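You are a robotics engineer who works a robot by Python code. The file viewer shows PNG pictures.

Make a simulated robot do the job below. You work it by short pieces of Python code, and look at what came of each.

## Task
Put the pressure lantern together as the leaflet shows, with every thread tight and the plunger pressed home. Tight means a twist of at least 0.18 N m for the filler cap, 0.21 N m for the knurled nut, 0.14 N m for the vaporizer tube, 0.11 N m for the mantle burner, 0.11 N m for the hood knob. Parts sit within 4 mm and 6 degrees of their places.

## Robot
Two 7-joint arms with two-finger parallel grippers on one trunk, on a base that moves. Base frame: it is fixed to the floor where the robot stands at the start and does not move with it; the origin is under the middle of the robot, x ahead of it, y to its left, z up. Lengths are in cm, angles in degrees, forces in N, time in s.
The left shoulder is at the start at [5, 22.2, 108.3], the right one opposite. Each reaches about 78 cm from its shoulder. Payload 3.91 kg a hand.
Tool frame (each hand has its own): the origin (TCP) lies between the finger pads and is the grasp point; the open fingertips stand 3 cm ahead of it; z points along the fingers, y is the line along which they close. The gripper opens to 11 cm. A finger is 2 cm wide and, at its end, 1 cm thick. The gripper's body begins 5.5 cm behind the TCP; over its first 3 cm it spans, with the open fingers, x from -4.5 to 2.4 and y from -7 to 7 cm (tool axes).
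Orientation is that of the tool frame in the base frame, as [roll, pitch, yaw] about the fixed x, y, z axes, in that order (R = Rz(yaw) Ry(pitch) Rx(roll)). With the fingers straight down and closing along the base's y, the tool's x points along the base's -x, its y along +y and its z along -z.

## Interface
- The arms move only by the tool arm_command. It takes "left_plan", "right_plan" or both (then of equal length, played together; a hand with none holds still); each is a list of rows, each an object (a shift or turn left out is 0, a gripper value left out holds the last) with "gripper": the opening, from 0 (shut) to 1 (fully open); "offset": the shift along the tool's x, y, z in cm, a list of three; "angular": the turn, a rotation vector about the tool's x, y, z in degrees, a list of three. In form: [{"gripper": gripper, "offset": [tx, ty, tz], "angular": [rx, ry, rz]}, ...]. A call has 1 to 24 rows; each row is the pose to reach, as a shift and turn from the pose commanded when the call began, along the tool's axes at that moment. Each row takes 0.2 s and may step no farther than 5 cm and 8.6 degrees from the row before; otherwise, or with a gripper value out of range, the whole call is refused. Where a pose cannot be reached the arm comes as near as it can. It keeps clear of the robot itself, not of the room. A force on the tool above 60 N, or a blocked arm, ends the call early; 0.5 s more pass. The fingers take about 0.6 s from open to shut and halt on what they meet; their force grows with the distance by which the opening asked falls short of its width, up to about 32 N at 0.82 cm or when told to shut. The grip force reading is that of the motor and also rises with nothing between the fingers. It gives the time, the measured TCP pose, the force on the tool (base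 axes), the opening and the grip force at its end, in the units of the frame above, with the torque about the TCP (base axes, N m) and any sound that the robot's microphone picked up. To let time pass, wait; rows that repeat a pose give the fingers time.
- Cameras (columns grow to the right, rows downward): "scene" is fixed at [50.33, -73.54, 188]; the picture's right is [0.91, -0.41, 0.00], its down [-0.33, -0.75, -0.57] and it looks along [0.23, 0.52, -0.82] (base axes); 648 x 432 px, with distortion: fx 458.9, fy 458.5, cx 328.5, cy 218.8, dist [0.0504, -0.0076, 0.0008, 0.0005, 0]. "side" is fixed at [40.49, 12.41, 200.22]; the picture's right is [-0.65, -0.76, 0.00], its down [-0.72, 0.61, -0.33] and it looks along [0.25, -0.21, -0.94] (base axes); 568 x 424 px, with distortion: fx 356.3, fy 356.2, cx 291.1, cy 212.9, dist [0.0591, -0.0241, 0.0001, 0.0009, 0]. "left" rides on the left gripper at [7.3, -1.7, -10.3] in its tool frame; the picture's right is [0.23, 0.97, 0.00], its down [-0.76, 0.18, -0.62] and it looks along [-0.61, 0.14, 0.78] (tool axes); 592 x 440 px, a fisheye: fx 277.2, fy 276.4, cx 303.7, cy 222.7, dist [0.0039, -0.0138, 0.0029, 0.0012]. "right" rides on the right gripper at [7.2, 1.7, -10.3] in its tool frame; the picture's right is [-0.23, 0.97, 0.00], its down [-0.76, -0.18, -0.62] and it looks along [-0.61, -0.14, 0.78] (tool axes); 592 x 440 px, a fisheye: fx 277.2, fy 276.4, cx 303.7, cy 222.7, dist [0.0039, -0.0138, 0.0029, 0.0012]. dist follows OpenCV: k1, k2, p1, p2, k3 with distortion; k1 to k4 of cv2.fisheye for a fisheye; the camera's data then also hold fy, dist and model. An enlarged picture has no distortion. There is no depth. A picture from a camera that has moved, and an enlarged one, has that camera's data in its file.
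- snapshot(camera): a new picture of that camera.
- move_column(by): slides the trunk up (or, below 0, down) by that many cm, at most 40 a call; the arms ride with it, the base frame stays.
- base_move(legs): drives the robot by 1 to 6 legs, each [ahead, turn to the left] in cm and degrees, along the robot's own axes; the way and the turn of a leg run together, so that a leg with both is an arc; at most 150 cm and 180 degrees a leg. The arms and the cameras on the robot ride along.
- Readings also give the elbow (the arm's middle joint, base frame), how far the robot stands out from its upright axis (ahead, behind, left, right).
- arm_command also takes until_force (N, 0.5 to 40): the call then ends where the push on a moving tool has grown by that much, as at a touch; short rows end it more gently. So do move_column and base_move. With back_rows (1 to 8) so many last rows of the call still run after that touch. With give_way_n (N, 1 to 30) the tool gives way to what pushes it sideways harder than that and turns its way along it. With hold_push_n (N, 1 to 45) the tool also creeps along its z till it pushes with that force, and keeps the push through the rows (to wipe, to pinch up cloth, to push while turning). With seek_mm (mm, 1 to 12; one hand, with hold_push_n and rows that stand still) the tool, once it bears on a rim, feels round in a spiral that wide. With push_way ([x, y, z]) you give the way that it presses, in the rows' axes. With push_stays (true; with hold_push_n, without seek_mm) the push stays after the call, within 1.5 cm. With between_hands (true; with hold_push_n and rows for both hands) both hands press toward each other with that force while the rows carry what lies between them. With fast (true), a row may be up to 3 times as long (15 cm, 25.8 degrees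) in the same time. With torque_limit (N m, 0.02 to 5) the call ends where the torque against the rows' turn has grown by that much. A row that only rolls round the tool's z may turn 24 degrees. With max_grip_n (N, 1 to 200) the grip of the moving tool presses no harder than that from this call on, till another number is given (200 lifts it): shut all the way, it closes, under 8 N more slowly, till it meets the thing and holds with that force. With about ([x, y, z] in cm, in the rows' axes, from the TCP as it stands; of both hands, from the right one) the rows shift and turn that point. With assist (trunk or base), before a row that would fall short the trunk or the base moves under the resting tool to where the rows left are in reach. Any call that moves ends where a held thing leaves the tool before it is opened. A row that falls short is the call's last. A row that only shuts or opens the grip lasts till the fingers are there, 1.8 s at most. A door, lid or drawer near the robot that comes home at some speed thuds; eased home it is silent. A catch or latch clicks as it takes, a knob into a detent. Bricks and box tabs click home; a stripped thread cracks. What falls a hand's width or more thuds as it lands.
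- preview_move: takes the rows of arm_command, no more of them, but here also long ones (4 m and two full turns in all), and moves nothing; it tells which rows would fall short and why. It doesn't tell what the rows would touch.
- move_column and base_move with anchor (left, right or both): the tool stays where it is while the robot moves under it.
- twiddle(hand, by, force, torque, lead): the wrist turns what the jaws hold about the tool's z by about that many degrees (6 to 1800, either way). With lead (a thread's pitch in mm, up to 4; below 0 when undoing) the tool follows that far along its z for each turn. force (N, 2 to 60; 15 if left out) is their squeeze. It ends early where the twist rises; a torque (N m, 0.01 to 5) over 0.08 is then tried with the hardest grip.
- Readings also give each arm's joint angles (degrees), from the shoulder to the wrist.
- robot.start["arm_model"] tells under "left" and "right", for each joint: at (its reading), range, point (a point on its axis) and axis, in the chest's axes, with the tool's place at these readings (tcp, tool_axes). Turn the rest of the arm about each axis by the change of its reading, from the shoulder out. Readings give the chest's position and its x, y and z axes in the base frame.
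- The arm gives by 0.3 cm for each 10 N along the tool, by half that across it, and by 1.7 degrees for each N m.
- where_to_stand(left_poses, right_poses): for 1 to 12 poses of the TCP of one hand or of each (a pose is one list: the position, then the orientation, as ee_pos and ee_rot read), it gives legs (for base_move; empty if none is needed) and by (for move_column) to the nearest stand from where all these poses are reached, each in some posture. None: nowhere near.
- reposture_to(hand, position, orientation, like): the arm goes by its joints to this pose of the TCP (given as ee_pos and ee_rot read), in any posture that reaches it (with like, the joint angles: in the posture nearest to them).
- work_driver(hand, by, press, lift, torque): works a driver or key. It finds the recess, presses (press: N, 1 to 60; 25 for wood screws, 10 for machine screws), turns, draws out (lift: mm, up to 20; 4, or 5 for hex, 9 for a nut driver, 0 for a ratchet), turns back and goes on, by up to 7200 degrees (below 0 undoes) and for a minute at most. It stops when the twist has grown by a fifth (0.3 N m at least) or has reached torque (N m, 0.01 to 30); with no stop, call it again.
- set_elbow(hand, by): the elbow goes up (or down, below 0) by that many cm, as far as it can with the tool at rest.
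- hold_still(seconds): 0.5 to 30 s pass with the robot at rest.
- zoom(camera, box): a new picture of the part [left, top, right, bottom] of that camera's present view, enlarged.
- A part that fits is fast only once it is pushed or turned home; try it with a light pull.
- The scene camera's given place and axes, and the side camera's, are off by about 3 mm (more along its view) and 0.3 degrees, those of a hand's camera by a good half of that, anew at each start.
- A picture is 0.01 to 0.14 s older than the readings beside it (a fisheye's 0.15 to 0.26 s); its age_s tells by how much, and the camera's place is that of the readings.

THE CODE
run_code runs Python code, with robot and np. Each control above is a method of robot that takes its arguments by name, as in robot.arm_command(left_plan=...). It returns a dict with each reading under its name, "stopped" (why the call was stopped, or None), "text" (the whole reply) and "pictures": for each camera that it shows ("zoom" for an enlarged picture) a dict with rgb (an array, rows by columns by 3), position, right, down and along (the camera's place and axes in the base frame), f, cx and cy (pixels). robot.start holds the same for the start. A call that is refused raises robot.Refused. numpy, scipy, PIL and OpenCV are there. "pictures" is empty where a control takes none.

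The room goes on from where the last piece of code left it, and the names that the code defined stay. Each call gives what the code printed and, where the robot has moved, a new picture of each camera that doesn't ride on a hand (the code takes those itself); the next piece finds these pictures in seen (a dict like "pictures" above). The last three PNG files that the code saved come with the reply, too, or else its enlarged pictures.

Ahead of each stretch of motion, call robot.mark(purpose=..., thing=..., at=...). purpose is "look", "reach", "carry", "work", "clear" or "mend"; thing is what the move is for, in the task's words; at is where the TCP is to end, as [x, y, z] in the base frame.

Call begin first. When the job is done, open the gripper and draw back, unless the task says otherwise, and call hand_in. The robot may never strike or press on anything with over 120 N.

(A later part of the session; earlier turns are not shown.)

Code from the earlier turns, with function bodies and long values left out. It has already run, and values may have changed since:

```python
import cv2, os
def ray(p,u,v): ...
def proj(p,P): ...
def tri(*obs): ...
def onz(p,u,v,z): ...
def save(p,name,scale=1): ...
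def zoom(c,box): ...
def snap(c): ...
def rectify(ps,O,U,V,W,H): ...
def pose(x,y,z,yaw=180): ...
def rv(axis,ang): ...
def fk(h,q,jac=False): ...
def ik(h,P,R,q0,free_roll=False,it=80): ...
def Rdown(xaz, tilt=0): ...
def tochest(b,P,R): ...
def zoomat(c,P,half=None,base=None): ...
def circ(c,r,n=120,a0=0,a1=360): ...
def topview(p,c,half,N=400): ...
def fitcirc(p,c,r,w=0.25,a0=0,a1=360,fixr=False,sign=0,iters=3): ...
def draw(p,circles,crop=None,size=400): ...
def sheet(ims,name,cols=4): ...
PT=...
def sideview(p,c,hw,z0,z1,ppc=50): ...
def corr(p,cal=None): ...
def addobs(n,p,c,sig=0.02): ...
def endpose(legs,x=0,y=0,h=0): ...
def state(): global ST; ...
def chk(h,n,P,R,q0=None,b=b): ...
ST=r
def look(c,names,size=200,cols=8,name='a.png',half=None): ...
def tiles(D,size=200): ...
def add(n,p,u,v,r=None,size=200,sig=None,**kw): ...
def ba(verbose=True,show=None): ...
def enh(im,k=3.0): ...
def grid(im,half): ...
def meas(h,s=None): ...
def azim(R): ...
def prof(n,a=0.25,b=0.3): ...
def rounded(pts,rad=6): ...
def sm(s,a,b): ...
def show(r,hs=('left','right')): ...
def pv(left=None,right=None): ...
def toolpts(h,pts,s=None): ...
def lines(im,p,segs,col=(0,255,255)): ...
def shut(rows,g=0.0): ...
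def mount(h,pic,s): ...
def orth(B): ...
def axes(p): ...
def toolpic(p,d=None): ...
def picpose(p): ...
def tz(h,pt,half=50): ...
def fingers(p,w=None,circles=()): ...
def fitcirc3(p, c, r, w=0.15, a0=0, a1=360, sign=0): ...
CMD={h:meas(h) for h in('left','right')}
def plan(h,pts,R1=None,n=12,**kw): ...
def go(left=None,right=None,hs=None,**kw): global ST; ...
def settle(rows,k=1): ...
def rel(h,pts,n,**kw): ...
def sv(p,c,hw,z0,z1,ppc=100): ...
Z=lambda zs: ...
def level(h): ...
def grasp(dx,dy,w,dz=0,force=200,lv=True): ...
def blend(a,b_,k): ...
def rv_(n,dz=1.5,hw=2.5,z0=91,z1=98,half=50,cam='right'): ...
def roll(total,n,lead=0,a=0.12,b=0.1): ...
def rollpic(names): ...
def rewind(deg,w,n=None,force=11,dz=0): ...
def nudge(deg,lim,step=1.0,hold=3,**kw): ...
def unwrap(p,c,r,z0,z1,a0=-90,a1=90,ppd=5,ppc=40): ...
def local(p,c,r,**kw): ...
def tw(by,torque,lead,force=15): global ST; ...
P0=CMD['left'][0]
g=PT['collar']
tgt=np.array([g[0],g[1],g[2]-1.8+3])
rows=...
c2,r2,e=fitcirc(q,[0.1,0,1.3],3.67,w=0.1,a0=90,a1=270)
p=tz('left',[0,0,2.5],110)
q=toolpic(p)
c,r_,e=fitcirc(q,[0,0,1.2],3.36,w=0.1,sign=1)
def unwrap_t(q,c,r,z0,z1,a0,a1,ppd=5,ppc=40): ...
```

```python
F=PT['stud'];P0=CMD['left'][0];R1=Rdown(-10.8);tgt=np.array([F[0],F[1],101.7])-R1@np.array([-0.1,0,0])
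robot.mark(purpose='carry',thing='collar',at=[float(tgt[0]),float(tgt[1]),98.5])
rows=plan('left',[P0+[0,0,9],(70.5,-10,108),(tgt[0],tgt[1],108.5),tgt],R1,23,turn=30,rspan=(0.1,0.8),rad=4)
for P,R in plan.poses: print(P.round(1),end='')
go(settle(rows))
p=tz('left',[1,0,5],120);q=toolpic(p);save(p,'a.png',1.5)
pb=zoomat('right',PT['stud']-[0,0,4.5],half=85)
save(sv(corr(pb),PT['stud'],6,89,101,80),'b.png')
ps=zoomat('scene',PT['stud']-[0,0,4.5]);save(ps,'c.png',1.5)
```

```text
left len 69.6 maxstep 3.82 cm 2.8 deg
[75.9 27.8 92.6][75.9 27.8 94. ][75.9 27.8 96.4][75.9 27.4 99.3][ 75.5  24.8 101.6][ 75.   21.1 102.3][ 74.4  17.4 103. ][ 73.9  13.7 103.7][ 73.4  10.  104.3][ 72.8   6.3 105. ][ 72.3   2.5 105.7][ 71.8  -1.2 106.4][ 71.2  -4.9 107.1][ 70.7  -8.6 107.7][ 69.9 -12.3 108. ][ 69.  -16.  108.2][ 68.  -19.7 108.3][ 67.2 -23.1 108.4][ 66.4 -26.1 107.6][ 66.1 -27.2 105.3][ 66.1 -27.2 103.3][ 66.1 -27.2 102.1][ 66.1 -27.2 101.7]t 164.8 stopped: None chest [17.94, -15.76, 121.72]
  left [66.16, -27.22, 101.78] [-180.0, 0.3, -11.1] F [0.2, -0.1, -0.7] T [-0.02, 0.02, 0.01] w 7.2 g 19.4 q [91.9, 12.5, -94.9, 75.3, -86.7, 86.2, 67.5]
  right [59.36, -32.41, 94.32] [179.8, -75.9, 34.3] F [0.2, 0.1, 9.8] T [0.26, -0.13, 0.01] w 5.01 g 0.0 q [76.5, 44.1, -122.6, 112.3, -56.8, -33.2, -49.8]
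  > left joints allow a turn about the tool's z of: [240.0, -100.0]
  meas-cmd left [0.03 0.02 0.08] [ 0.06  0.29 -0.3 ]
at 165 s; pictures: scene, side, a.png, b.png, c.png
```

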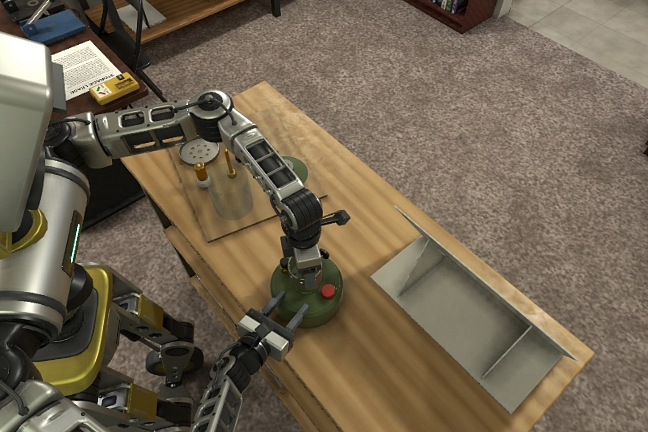

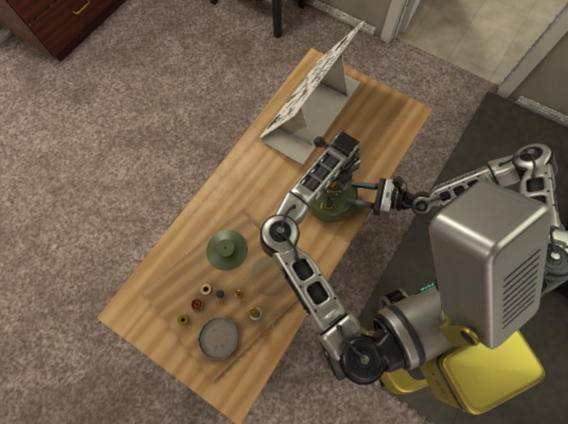

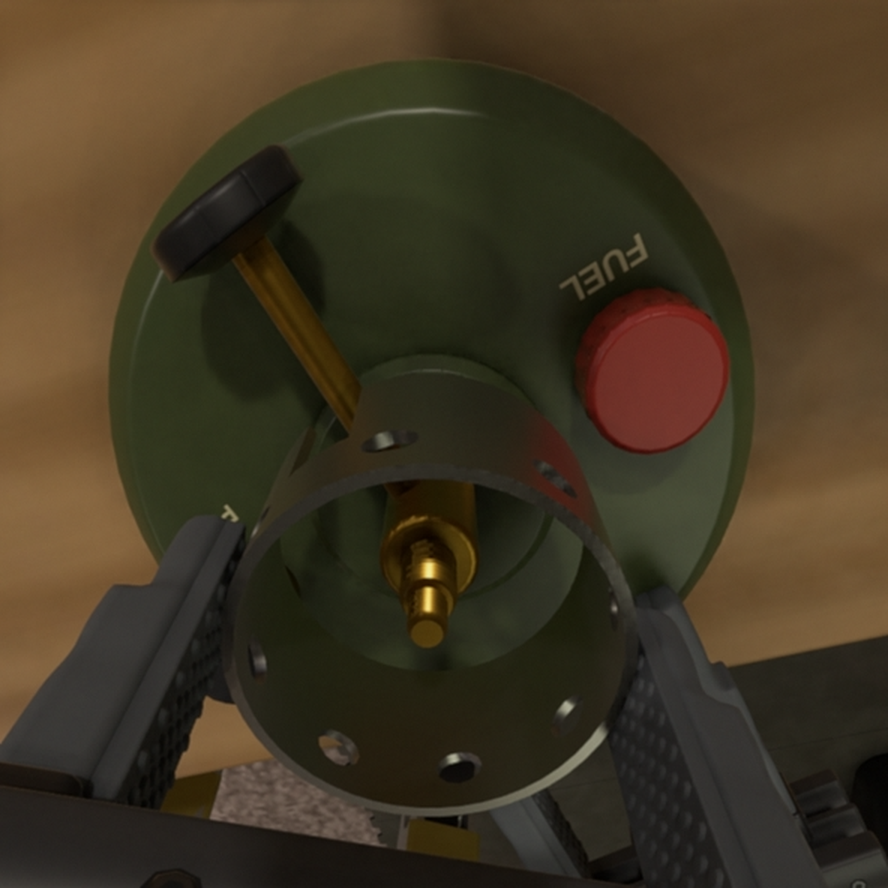

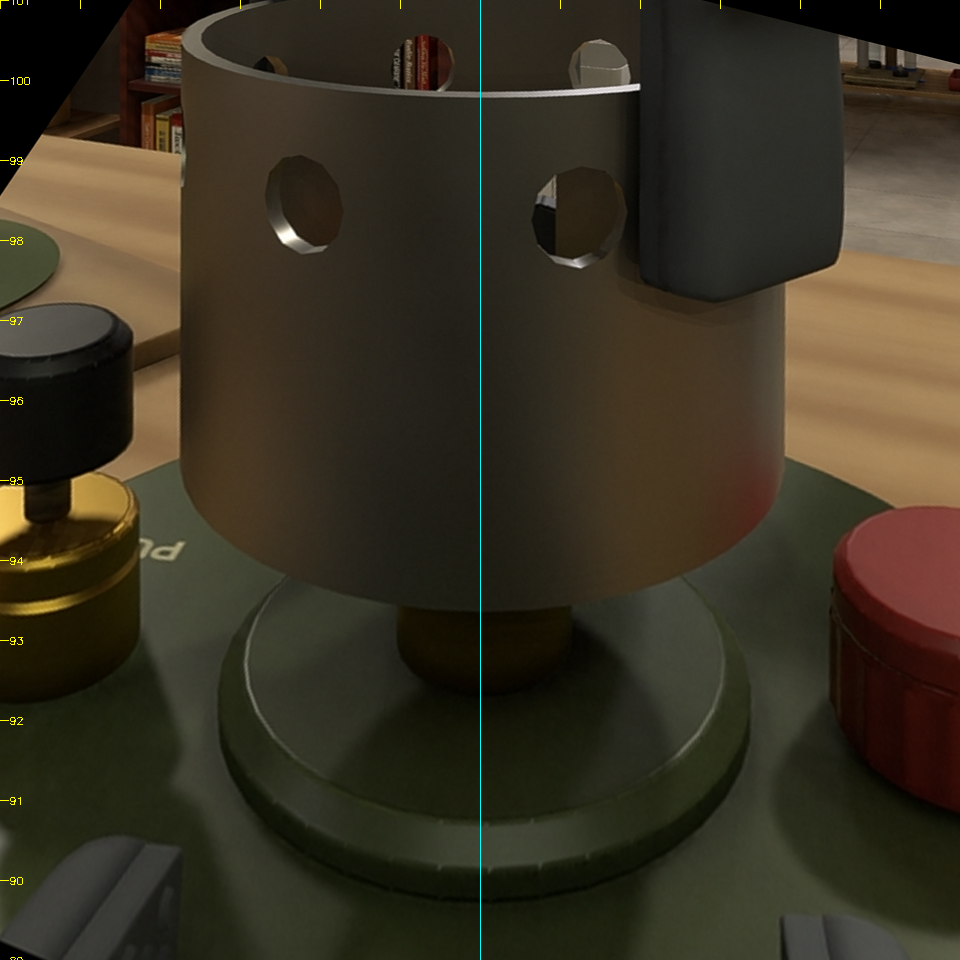

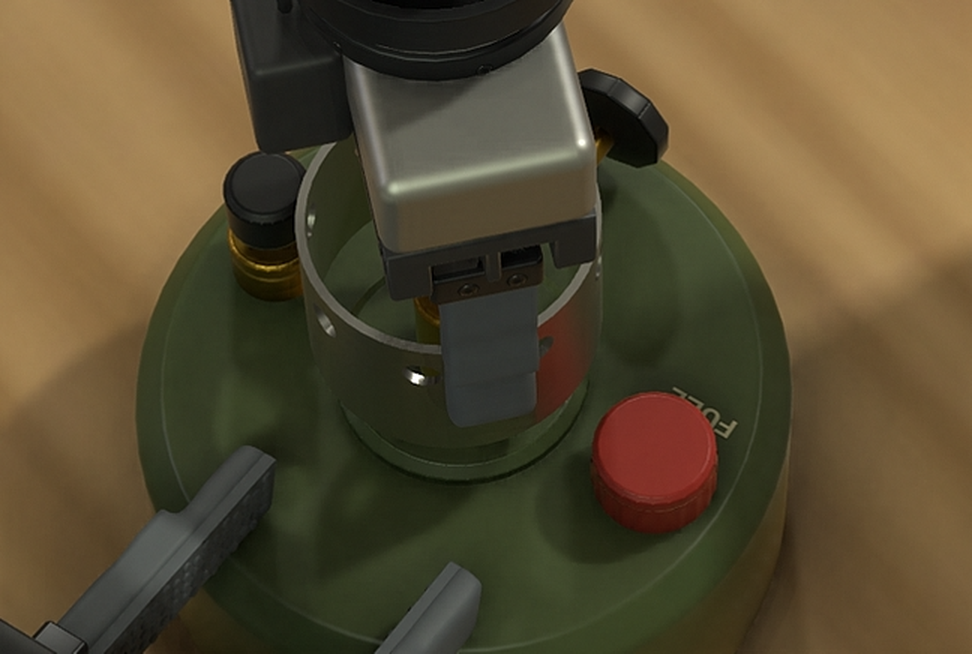

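```python
c,r_,e=fitcirc(q,[-0.1,0,1.1],3.4,w=0.1,sign=1);print('collar',c,r_,e)
zs_=101.75-PT['stud'][2]
st=onz(q,427/1.5,631/1.5,zs_);print('stud',st)
a=onz(q,250/1.5,255/1.5,101.75-94.7);b_=onz(q,349/1.5,405/1.5,101.75-94.7);print(a,b_,np.degrees(np.arctan2(*(a-b_)[1::-1])),np.degrees(np.arctan2(*(a-st)[1::-1])))
print('cap',onz(q,656/1.5,377/1.5,101.75-94.4))
```

```text
collar [-0.11949874 -0.01981386  1.1       ] 3.434010884576625 0.007800335038608712
stud [ 0.03 -0.1   2.09]
[ 4.53 -4.67  7.05] [ 2.22 -2.38  7.05] -44.750889484847086 -45.44218577045093
cap [4.19 3.93 7.35]
at 165 s; pictures: none, as the robot has not moved
```

```python
rows=rel('left',[[0.08,-0.09,0.6],[0.08,-0.09,3.6]],10,rad=0.3,ease=(0.2,0.4))
go(rows,until_force=4,hs=['left'])
pb=zoomat('right',PT['stud']-[0,0,4.5],half=85)
save(sv(corr(pb),PT['stud'],6,89,101,80),'b.png')
p=tz('left',[1,0,3],120);save(p,'a.png',1.2)
```

```text
left len 3.6 maxstep 0.47 cm 0.0 deg
t 167.3 stopped: stopped in row 10 (left hand): the force on the tool changed by as much as was asked; the commanded pose now lies on the row's line, as far along as the tool got chest [17.94, -15.76, 121.71]
  left [66.22, -27.19, 98.6] [-180.0, 0.3, -11.0] F [0.4, 0.6, -0.7] T [0.0, -0.01, 0.02] w 7.2 g 19.4 q [89.0, 12.2, -96.5, 74.7, -88.9, 83.4, 67.4]
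  > left joints allow a turn about the tool's z of: [240.0, -100.0]
  > stopped in row 10 (left hand): the force on the tool changed by as much as was asked; the commanded pose now lies on the row's line, as far along as the tool got
at 167 s; pictures: scene, side, b.png, a.png
```

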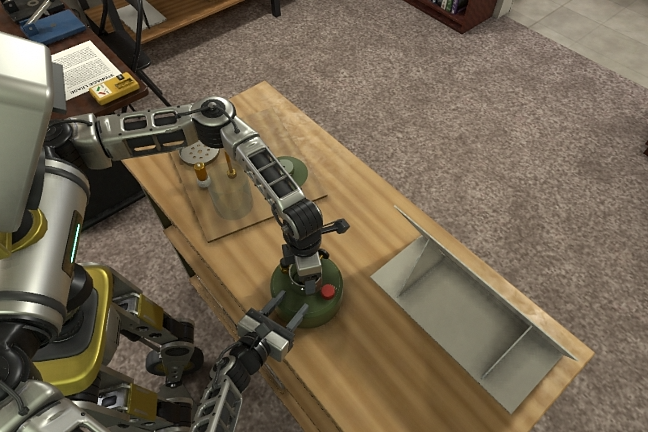

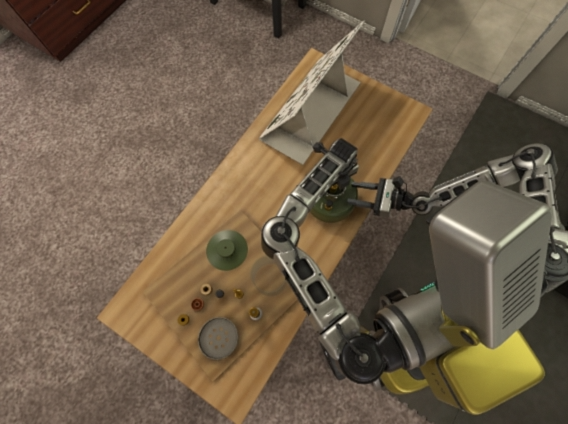

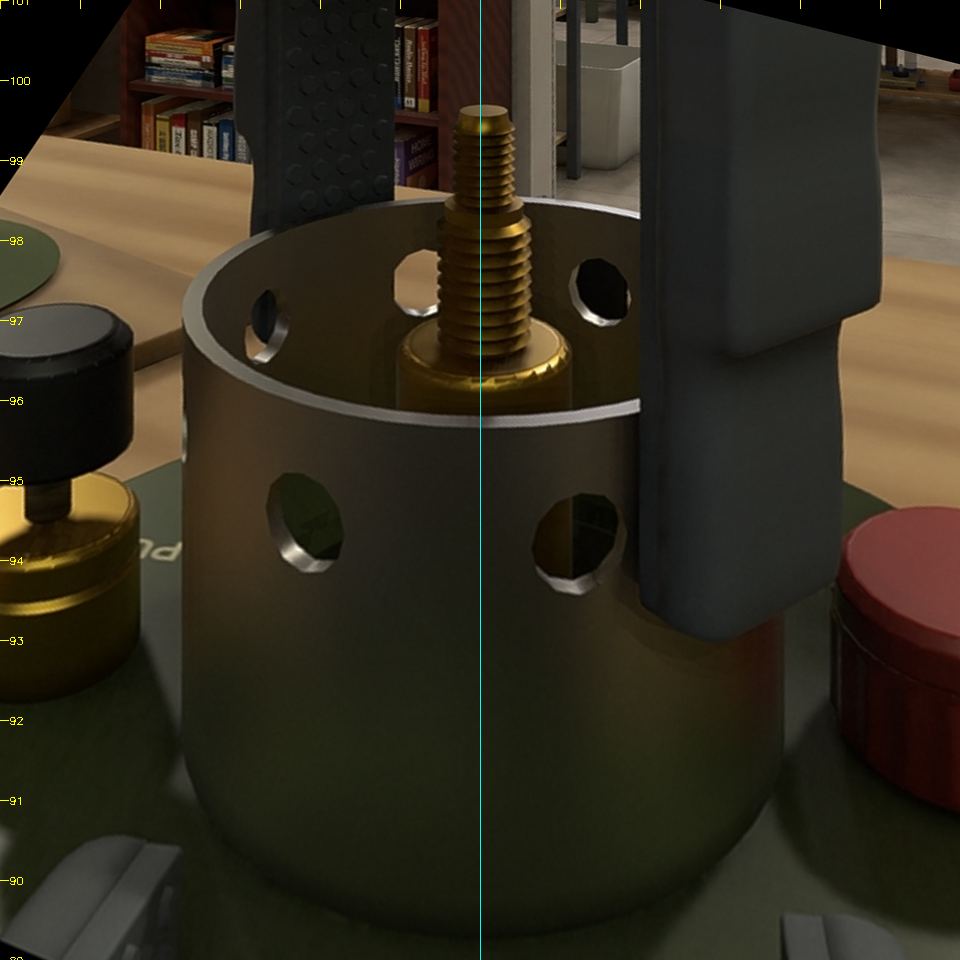

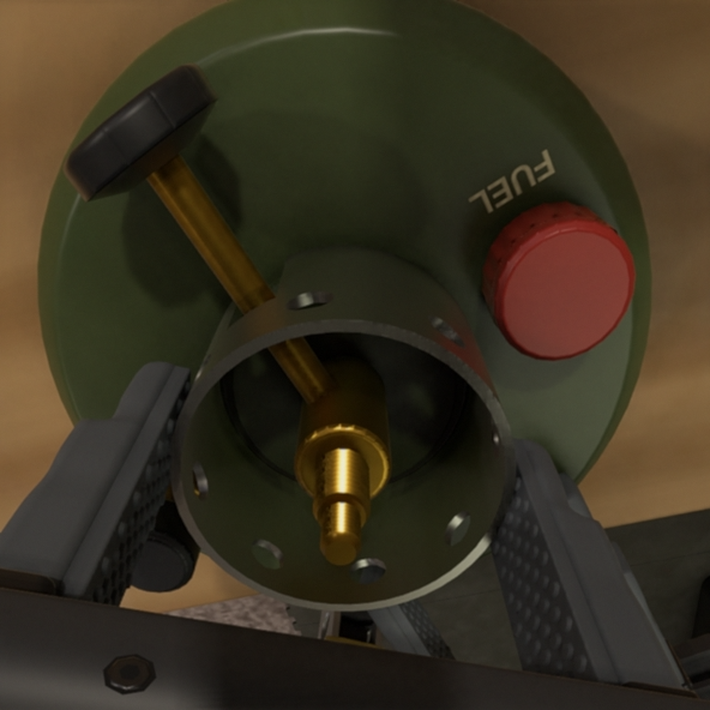

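```python
CMD['left']=(meas('left')[0],Rdown(-11));P0=CMD['left'][0]
robot.mark(purpose='clear',thing='collar',at=(P0+[0,0,6]).tolist())
go([{'gripper':8.1/11}],hs=['left'])
g=PT['plate'];print(g);tgt=np.array([g[0],g[1],g[2]+0.55+3])
robot.mark(purpose='reach',thing='plate',at=[float(g[0]),float(g[1]),float(g[2]+3.15)])
rows=plan('left',[P0+[0,0,7],(59,10,105),(g[0],g[1],103),tgt],Rdown(20),23,turn=31,rspan=(0.1,0.8),rad=4.5)
for P,R in plan.poses: print(P.round(1),end='')
pv(rows)
go(settle(rows),hs=['left'])
p=tz('left',[0,0,3],135);q=toolpic(p)
c,r_,e=fitcirc(q,[0,0,3.55],0.66,w=0.25);print('hole',c,r_,e)
c2,r2,e=fitcirc(q,c-[0,0,1.0],5.62,w=0.12,a0=-60,a1=60);print('rim',c2,r2,e)
save(fingers(p,None,[(c,r_),(c-[0,0,1.0],5.62),(c-[0,0,1.0],5.82)]),'a.png',1.6)
save(zoomat('scene',g),'b.png',1.5)
```

```text
t 168.1 stopped: None chest [17.93, -15.76, 121.72]
  left [66.2, -27.22, 98.56] [-180.0, 0.3, -11.1] F [-0.3, 0.4, -0.5] T [-0.02, 0.01, -0.01] w 8.12 g 0.1 q [88.9, 12.1, -96.5, 74.6, -89.0, 83.3, 67.3]
  > left joints allow a turn about the tool's z of: [240.0, -100.0]
  meas-cmd left [-0.02 -0.03 -0.04] [ 0.06  0.29 -0.1 ]
[54.67596002 28.76647956 86.22479107]
left len 74.3 maxstep 4.07 cm 2.9 deg
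[ 66.2 -27.2  99.1][ 66.2 -27.2 100.7][ 66.2 -26.9 103.1][ 65.7 -24.7 105.3][ 65.  -21.  105.5][ 64.3 -17.1 105.4][ 63.5 -13.1 105.4][ 62.7  -9.1 105.3][ 61.9  -5.1 105.2][ 61.1  -1.1 105.2][ 60.4   2.9 105.1][ 59.6   6.9 105. ][ 58.8  10.9 104.8][ 57.9  14.9 104.5][ 57.   18.8 104.1][ 56.1  22.8 103.6][ 55.2  26.6 102.8][54.7 28.6 99.9][54.7 28.8 96.5][54.7 28.8 93.7][54.7 28.8 91.5][54.7 28.8 90.2][54.7 28.8 89.8]every row is in reach
t 173.1 stopped: None chest [17.97, -15.85, 121.53]
  left [54.49, 28.72, 89.83] [-179.8, 0.3, 20.0] F [0.8, -0.1, 0.1] T [-0.03, 0.01, -0.02] w 8.12 g 0.0 q [92.8, 110.0, -117.0, 108.0, -99.0, 67.6, 35.9]
  > left joints allow a turn about the tool's z of: [200.0, -140.0]
  meas-cmd left [-0.19 -0.05  0.06] [ 0.09  0.35 -0.  ]
hole [0.40026426 0.05541872 3.55      ] 0.6673787736799515 0.004945428734503509
rim [0.31877957 0.06981626 2.55      ] 5.681127247664223 0.0033587802041733115
at 173 s; pictures: scene, side, a.png, b.png
```

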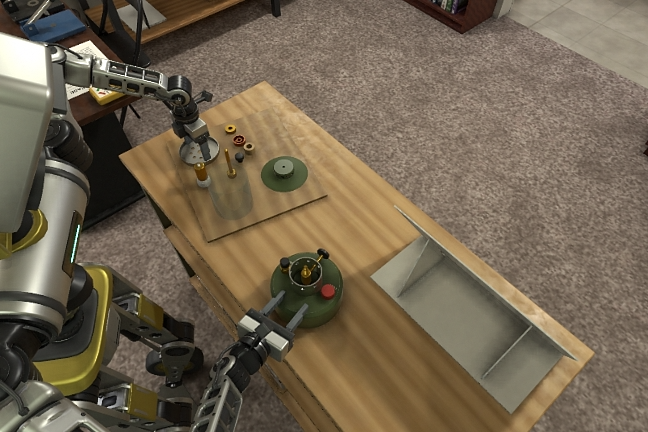

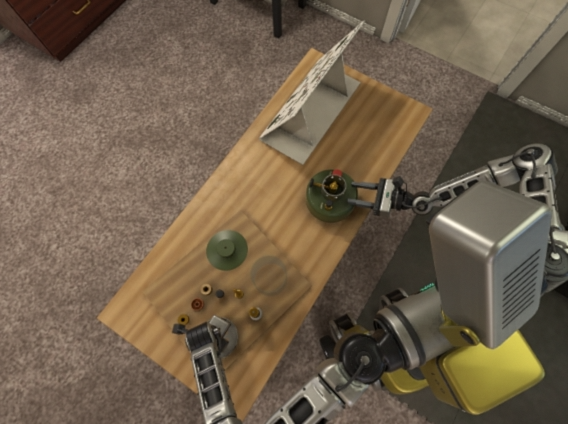

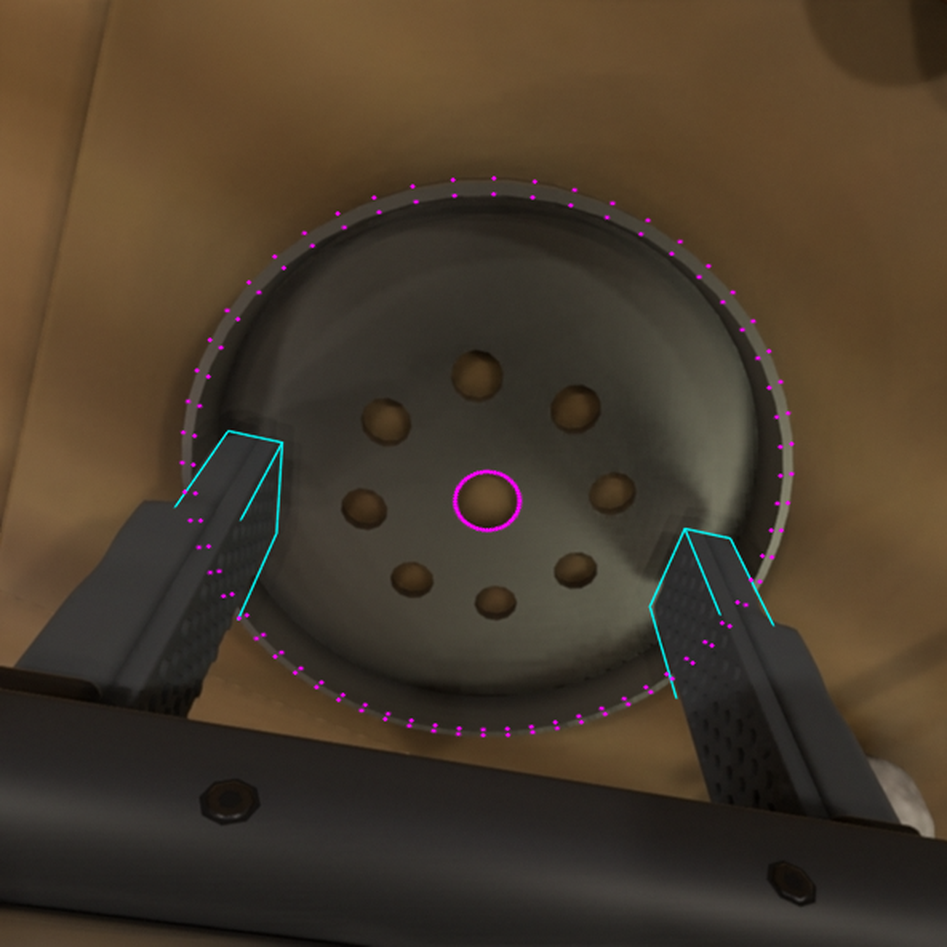

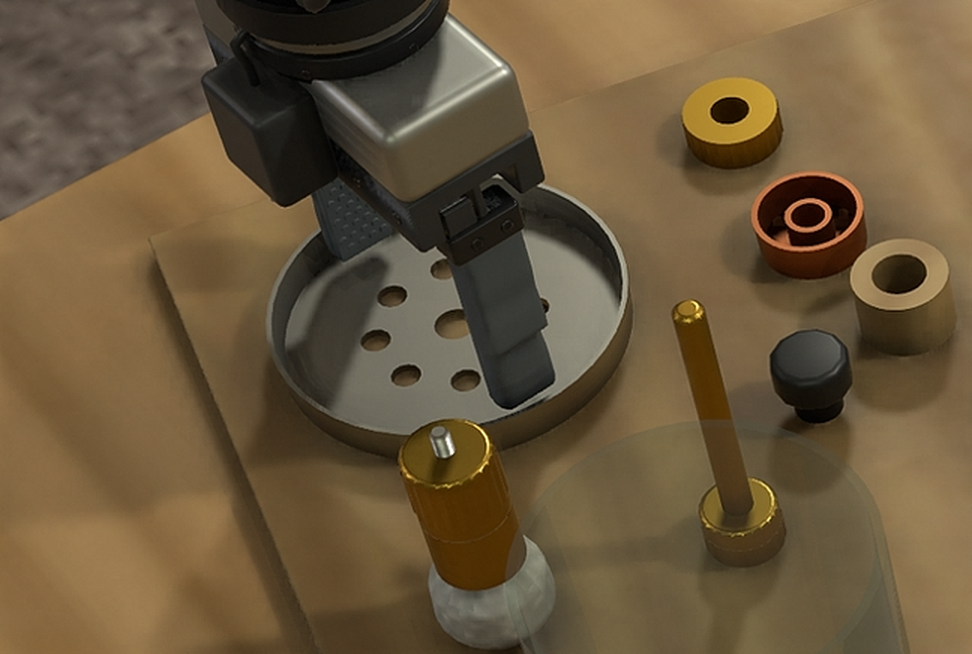

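```python
rows=rel('left',[[0.3,0.05,0.15],[0.3,0.05,0.8]],6,rad=0.15,ease=(0.1,0.1))
go(rows,until_force=2.5,hs=['left'])
go([{'offset':[0,0,-0.06],'gripper':8.8/11},{'offset':[0,0,-0.06],'gripper':9.3/11},{'offset':[0,0,-0.06],'gripper':10.0/11},{'offset':[0,0,-0.06]},{'offset':[0,0,-0.06]}],max_grip_n=200,hs=['left'])
p=tz('left',[0,0,3],135);q=toolpic(p)
c,r_,e=fitcirc(q,[0.1,0,3.1],0.66,w=0.25);print('hole',c,r_,e)
save(fingers(p,None,[(c,r_),(c-[0,0,1.0],5.62),(c-[0,0,1.0],5.82)]),'a.png',1.6)
```

```text
left len 1.0 maxstep 0.17 cm 0.0 deg
t 174.9 stopped: stopped in row 6 (left hand): the force on the tool changed by as much as was asked; the commanded pose now lies on the row's line, as far along as the tool got chest [17.98, -15.85, 121.52]
  left [54.73, 28.79, 89.16] [-179.8, 0.3, 20.0] F [-0.1, -0.1, 0.8] T [0.0, 0.02, -0.02] w 8.12 g 0.0 q [92.3, 108.9, -118.0, 106.8, -98.7, 66.1, 35.9]
  > left joints allow a turn about the tool's z of: [200.0, -130.0]
  > stopped in row 6 (left hand): the force on the tool changed by as much as was asked; the commanded pose now lies on the row's line, as far along as the tool got
t 181.3 stopped: None chest [17.98, -15.85, 121.53]
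  left [54.75, 28.76, 89.16] [-179.9, 0.2, 20.0] F [-0.6, 0.4, -0.5] T [0.02, -0.02, -0.01] w 9.25 g 0.1 q [92.3, 108.8, -118.0, 106.9, -98.7, 66.0, 36.0]
  > left joints allow a turn about the tool's z of: [200.0, -130.0]
  meas-cmd left [ 0.02 -0.03 -0.06] [-0.06 -0.13  0.  ]
hole [-0.00744227 -0.00592693  3.1       ] 0.6772604098455168 0.00379532881991729
at 183 s; pictures: scene, side, a.png
```

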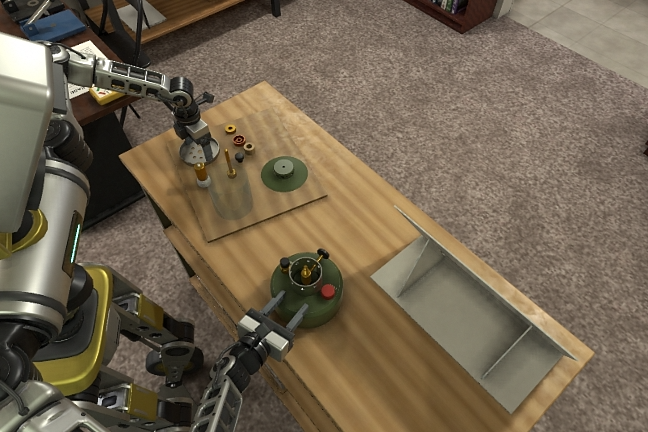

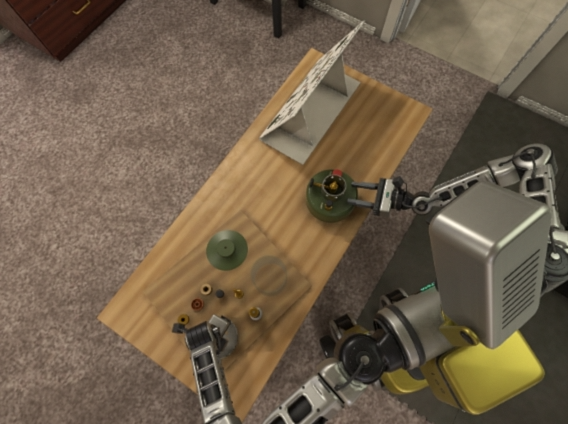

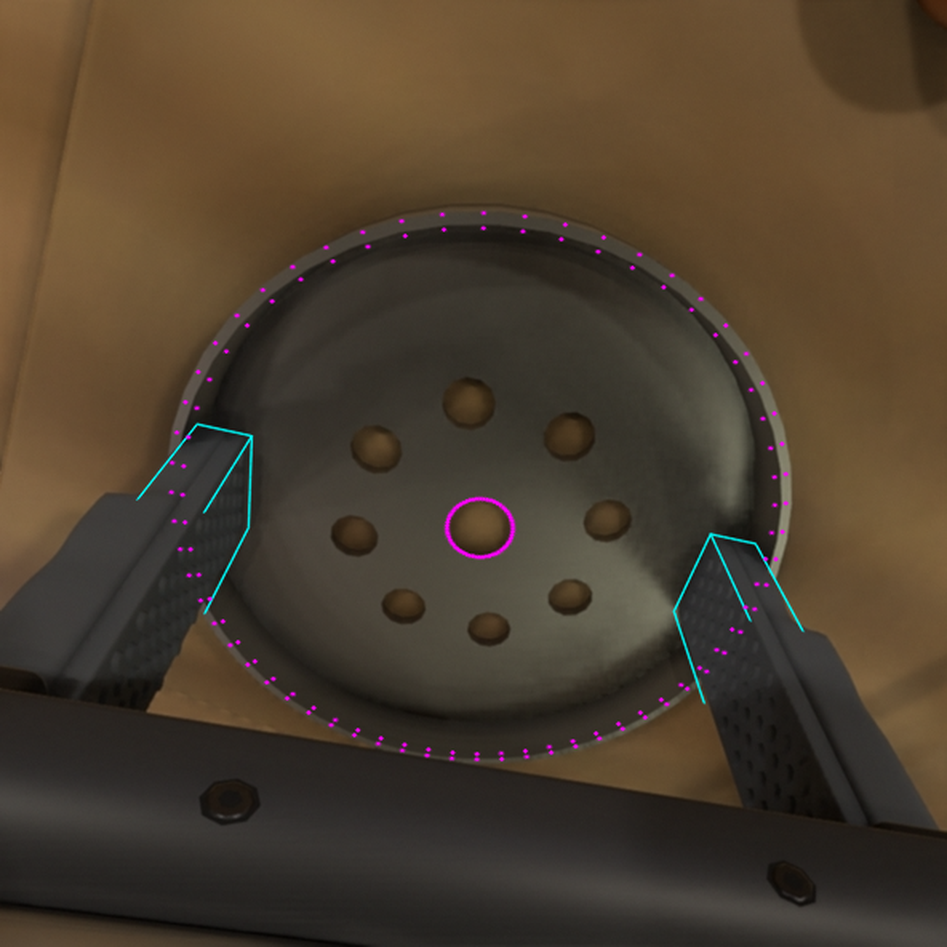

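```python
robot.mark(purpose='carry',thing='plate',at=[float(F[0]),float(F[1]),100.7])
rows=rel('left',[[0,0,-1.5]],5)
go(rows,hs=['left'])
p2=tz('left',[0,0,3],135);q=toolpic(p2)
c,r_,e=fitcirc(q,[0.0,0,3.1],0.67,w=0.25);print('hole',c,r_,e)
save(fingers(p2,None,[(c,r_),(c-[0,0,1.0],5.62),(c-[0,0,1.0],5.82)]),'a.png',1.6)
save(zoomat('scene',g),'b.png',1.5)
```

```text
left len 1.5 maxstep 0.38 cm 0.0 deg
t 185.1 stopped: None chest [17.98, -15.84, 121.53]
  left [54.93, 28.89, 90.78] [-179.8, 0.3, 20.1] F [0.1, 0.5, -1.3] T [0.02, 0.01, 0.0] w 9.25 g 0.2 q [92.3, 110.1, -114.8, 108.1, -98.1, 69.2, 35.7]
  > left joints allow a turn about the tool's z of: [200.0, -130.0]
  meas-cmd left [0.18 0.11 0.08] [0.01 0.01 0.1 ]
hole [ 0.06327052 -0.01454615  3.1       ] 0.6173219066428828 0.018729282519647394
at 188 s; pictures: scene, side, a.png, b.png
```

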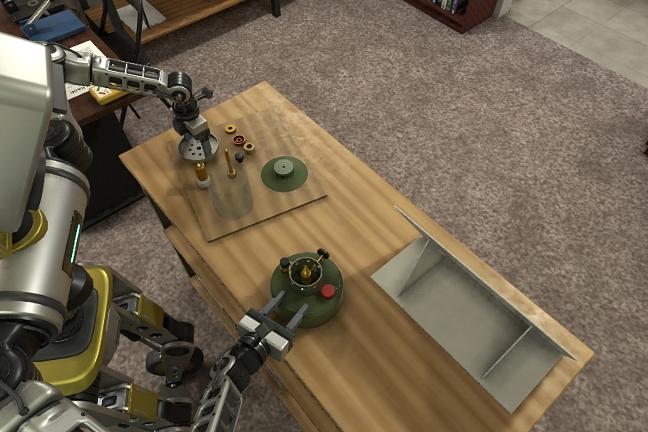

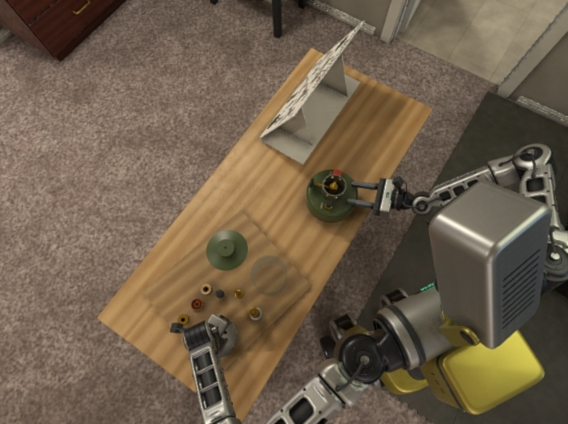

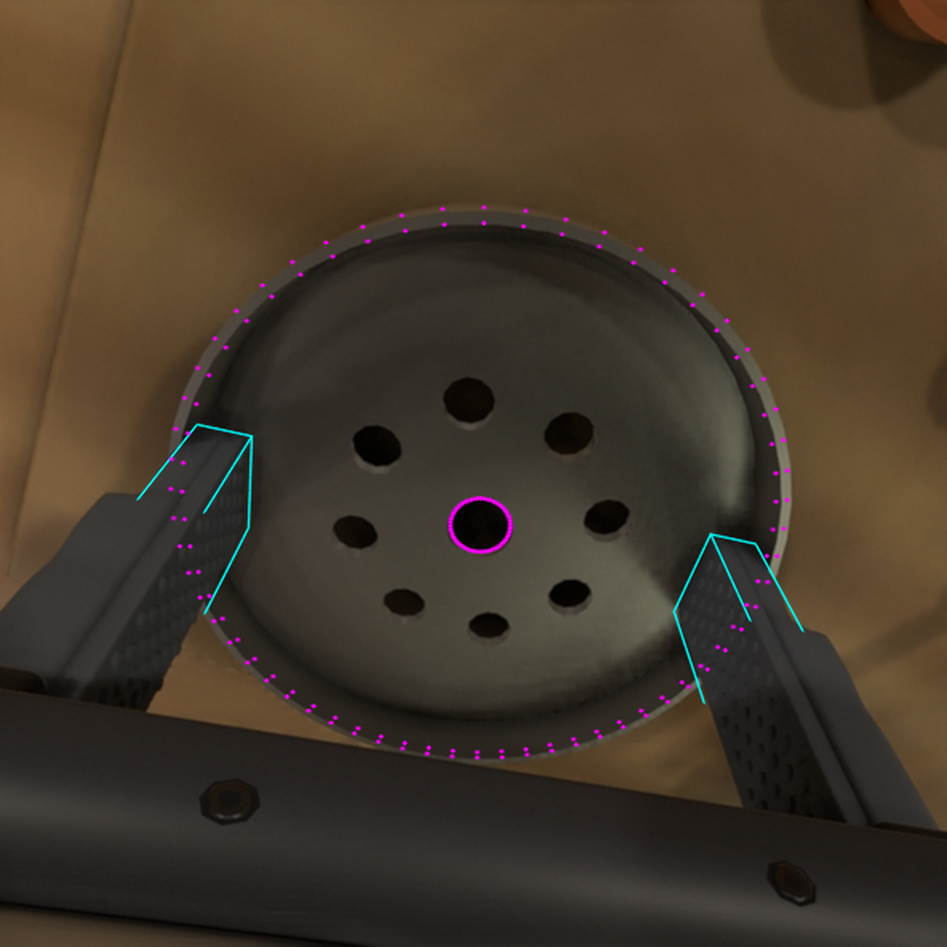

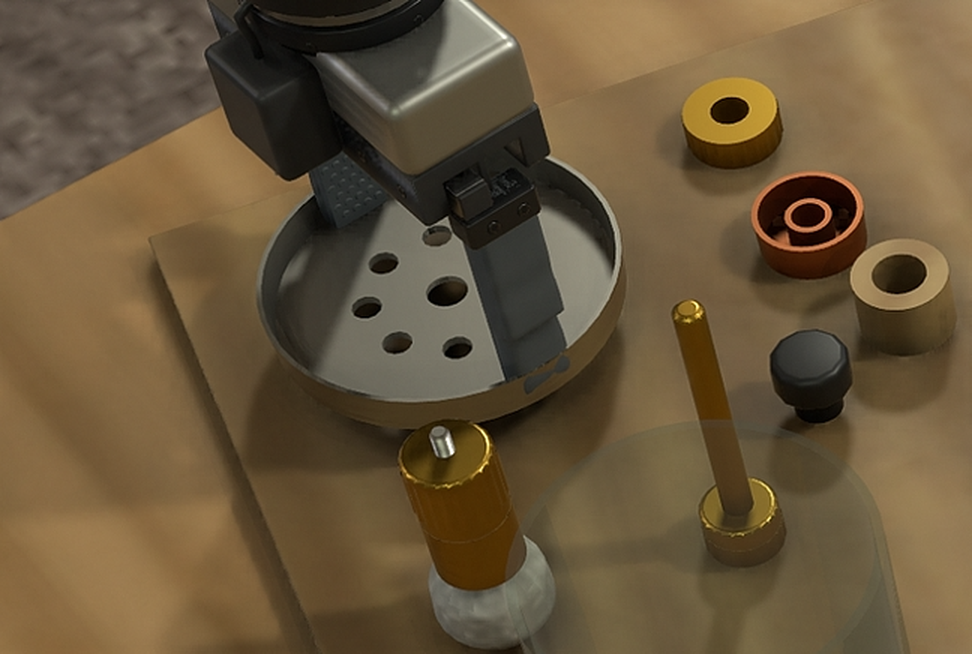

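```python
P0=CMD['left'][0];R1=Rdown(20);F=PT['stud'];tgt=np.array([F[0],F[1],103.4])
rows=plan('left',[P0+[0,0,13],(60,2,105),(F[0],F[1],105.3),tgt],R1,23,rad=4)
for P,R in plan.poses: print(P.round(1),end='')
go(settle(rows))
p=tz('left',[0,0,3.3],40);q=toolpic(p);save(p,'a.png',1.5)
pb=zoomat('right',PT['stud']-[0,0,1],half=85)
save(sv(corr(pb),PT['stud'],7,93,103,80),'b.png')
ps=zoomat('scene',PT['stud']);save(ps,'c.png',1.5)
```

```text
left len 69.8 maxstep 3.83 cm 0.0 deg
[54.8 28.8 91.2][54.8 28.8 92.7][54.8 28.8 95. ][54.8 28.8 98.1][ 54.9  28.5 101.6][ 55.4  25.8 103.8][ 56.1  22.  104.1][ 56.9  18.3 104.2][ 57.6  14.5 104.4][ 58.3  10.7 104.6][ 59.    7.  104.8][ 59.8   3.2 104.9][ 60.5  -0.5 105. ][ 61.3  -4.3 105.1][ 62.1  -8.  105.1][ 62.8 -11.8 105.1][ 63.6 -15.5 105.2][ 64.3 -19.  105.2][ 65.  -22.1 105.2][ 65.5 -24.7 105.2][ 65.9 -26.6 104.8][ 66.  -27.2 103.8][ 66.  -27.2 103.4]t 195.0 stopped: None chest [18.17, -15.79, 121.43]
  left [66.28, -27.27, 103.45] [-179.9, 0.0, 20.0] F [0.5, 0.2, -1.2] T [-0.03, 0.01, 0.0] w 9.26 g 0.0 q [93.3, 12.6, -93.2, 75.5, -86.2, 88.4, 98.7]
  right [59.34, -32.44, 94.31] [179.8, -75.9, 34.3] F [0.3, 0.6, 9.2] T [0.27, -0.14, 0.0] w 5.01 g 0.0 q [76.9, 44.2, -122.9, 112.6, -56.6, -33.3, -49.8]
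  > left joints allow a turn about the tool's z of: [270.0, -70.0]
  meas-cmd left [ 0.25 -0.05  0.05] [0.09 0.03 0.  ]
at 200 s; pictures: scene, side, a.png, b.png, c.png
```

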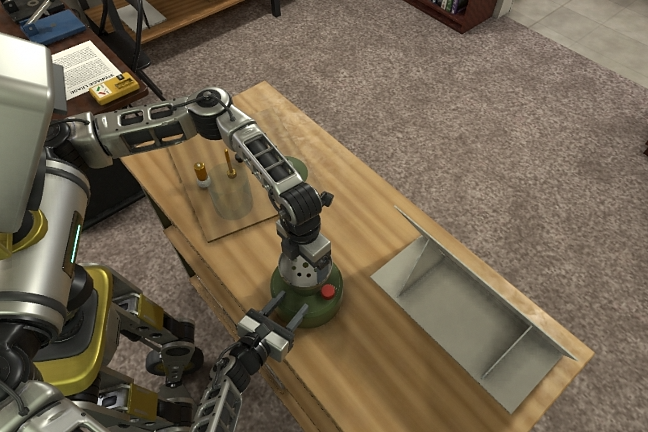

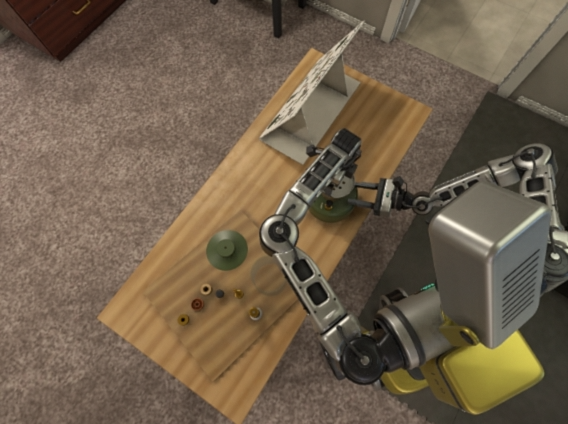

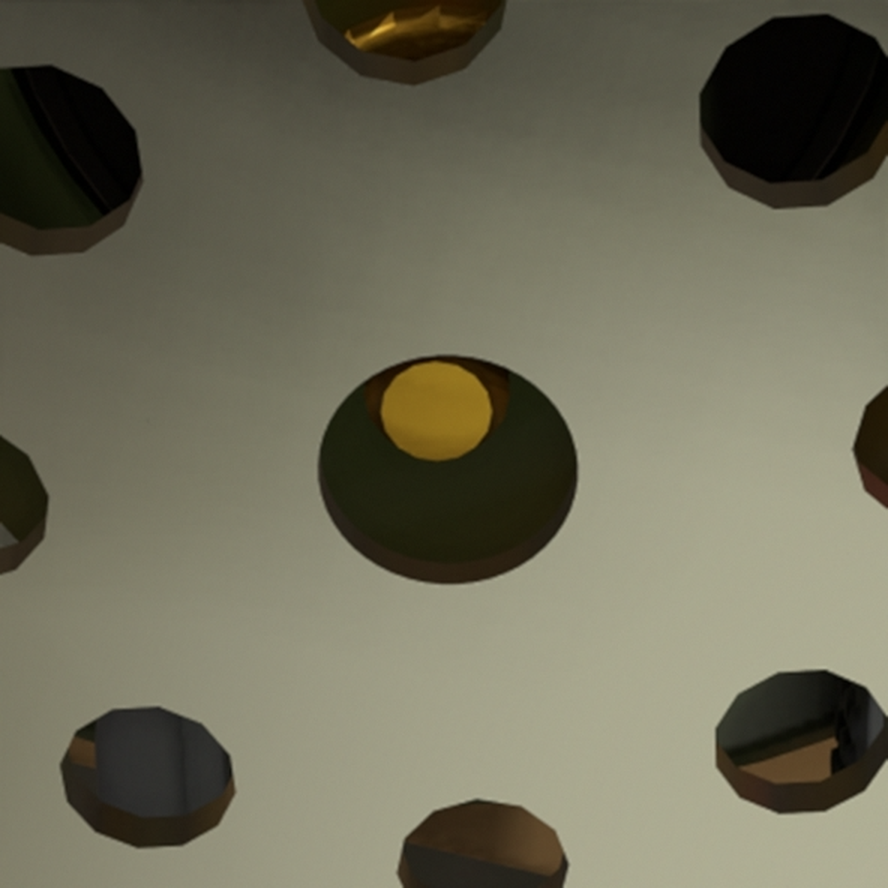

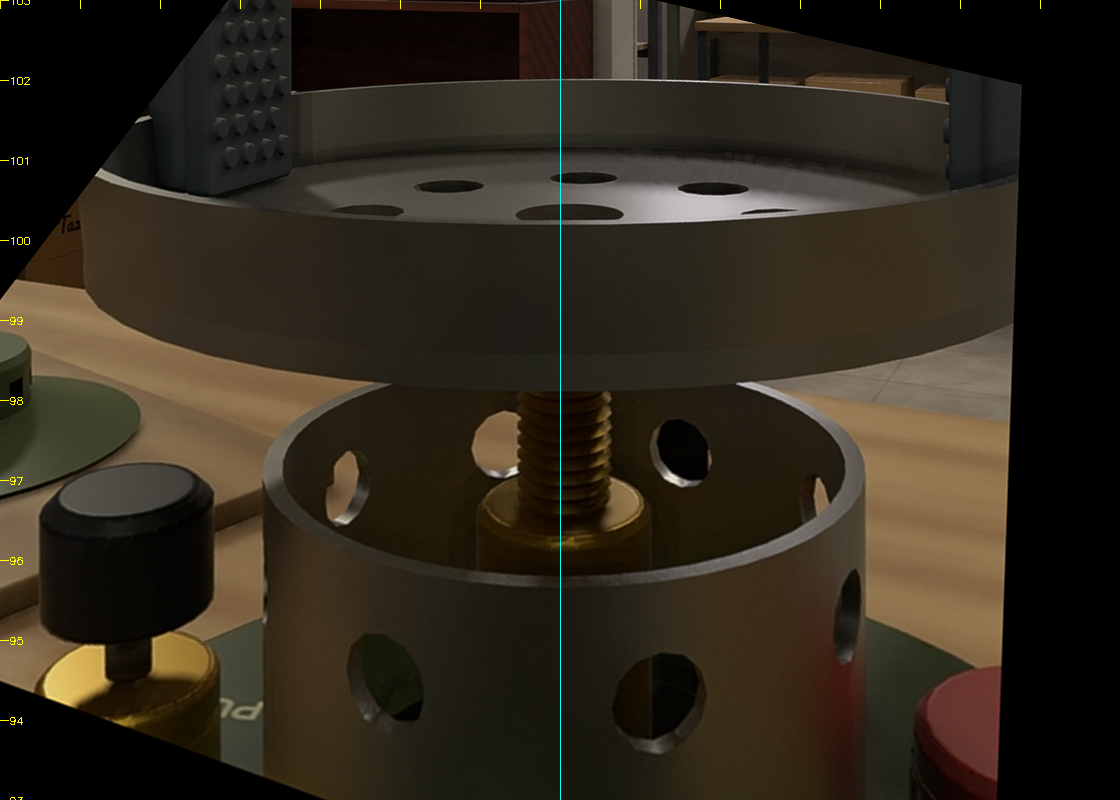

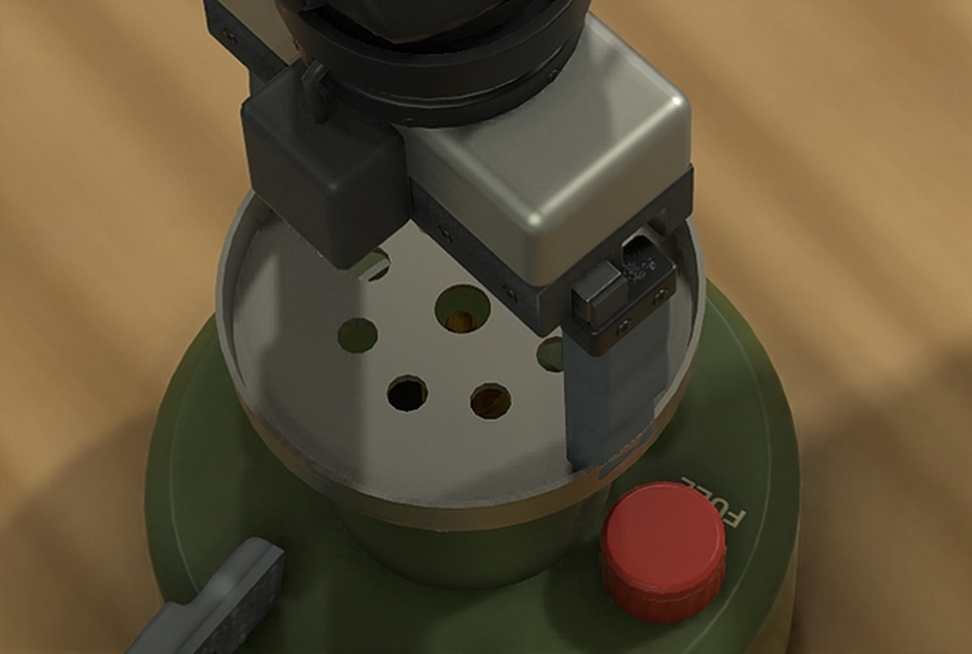

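```python
h_=onz(q,448/1.5,469/1.5,3.05);s_=onz(q,437/1.5,411/1.5,3.05+0.71);d1=(s_-h_);print('left cam, tool',h_,s_,d1,'world',(R1@d1).round(2))
cs=corr(ps);h2=onz(cs,462.5/1.5,308/1.5,100.35);s2=onz(cs,460/1.5,320.5/1.5,100.35-0.71);print('scene',h2,s2,s2-h2)
```

```text
left cam, tool [ 0.05 -0.01  3.05] [-0.01 -0.07  3.76] [-0.06 -0.06  0.71] world [-0.08  0.04 -0.71]
scene [ 66.14 -27.25 100.35] [ 66.08 -27.17  99.64] [-0.06  0.08 -0.71]
at 200 s; pictures: none, as the robot has not moved
```

```python
P,R=CMD['left'];d=np.array([-0.075,0.06,0])
rows=plan('left',[P+d+[0,0,-0.4],P+d+[0,0,-3.0]],None,10,rad=0.25,ease=(0.2,0.4))
go(rows,until_force=4,hs=['left'])
p=tz('left',[0,0,3.0],40);q=toolpic(p);save(p,'a.png',1.0)
pb=zoomat('right',PT['stud']-[0,0,2],half=95)
save(sv(corr(pb),PT['stud'],7,93,103,80),'b.png')
```

```text
left len 3.0 maxstep 0.39 cm 0.0 deg
t 204.3 stopped: stopped in row 10 (left hand): the force on the tool changed by as much as was asked; the commanded pose now lies on the row's line, as far along as the tool got chest [18.17, -15.79, 121.43]
  left [65.97, -27.21, 100.86] [-179.8, 0.1, 20.1] F [-0.1, -0.7, -0.4] T [0.05, 0.04, 0.01] w 9.26 g 0.0 q [90.8, 12.7, -94.6, 75.8, -88.0, 86.0, 98.9]
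  > left joints allow a turn about the tool's z of: [270.0, -70.0]
  > stopped in row 10 (left hand): the force on the tool changed by as much as was asked; the commanded pose now lies on the row's line, as far along as the tool got
at 207 s; pictures: scene, side, a.png, b.png
```

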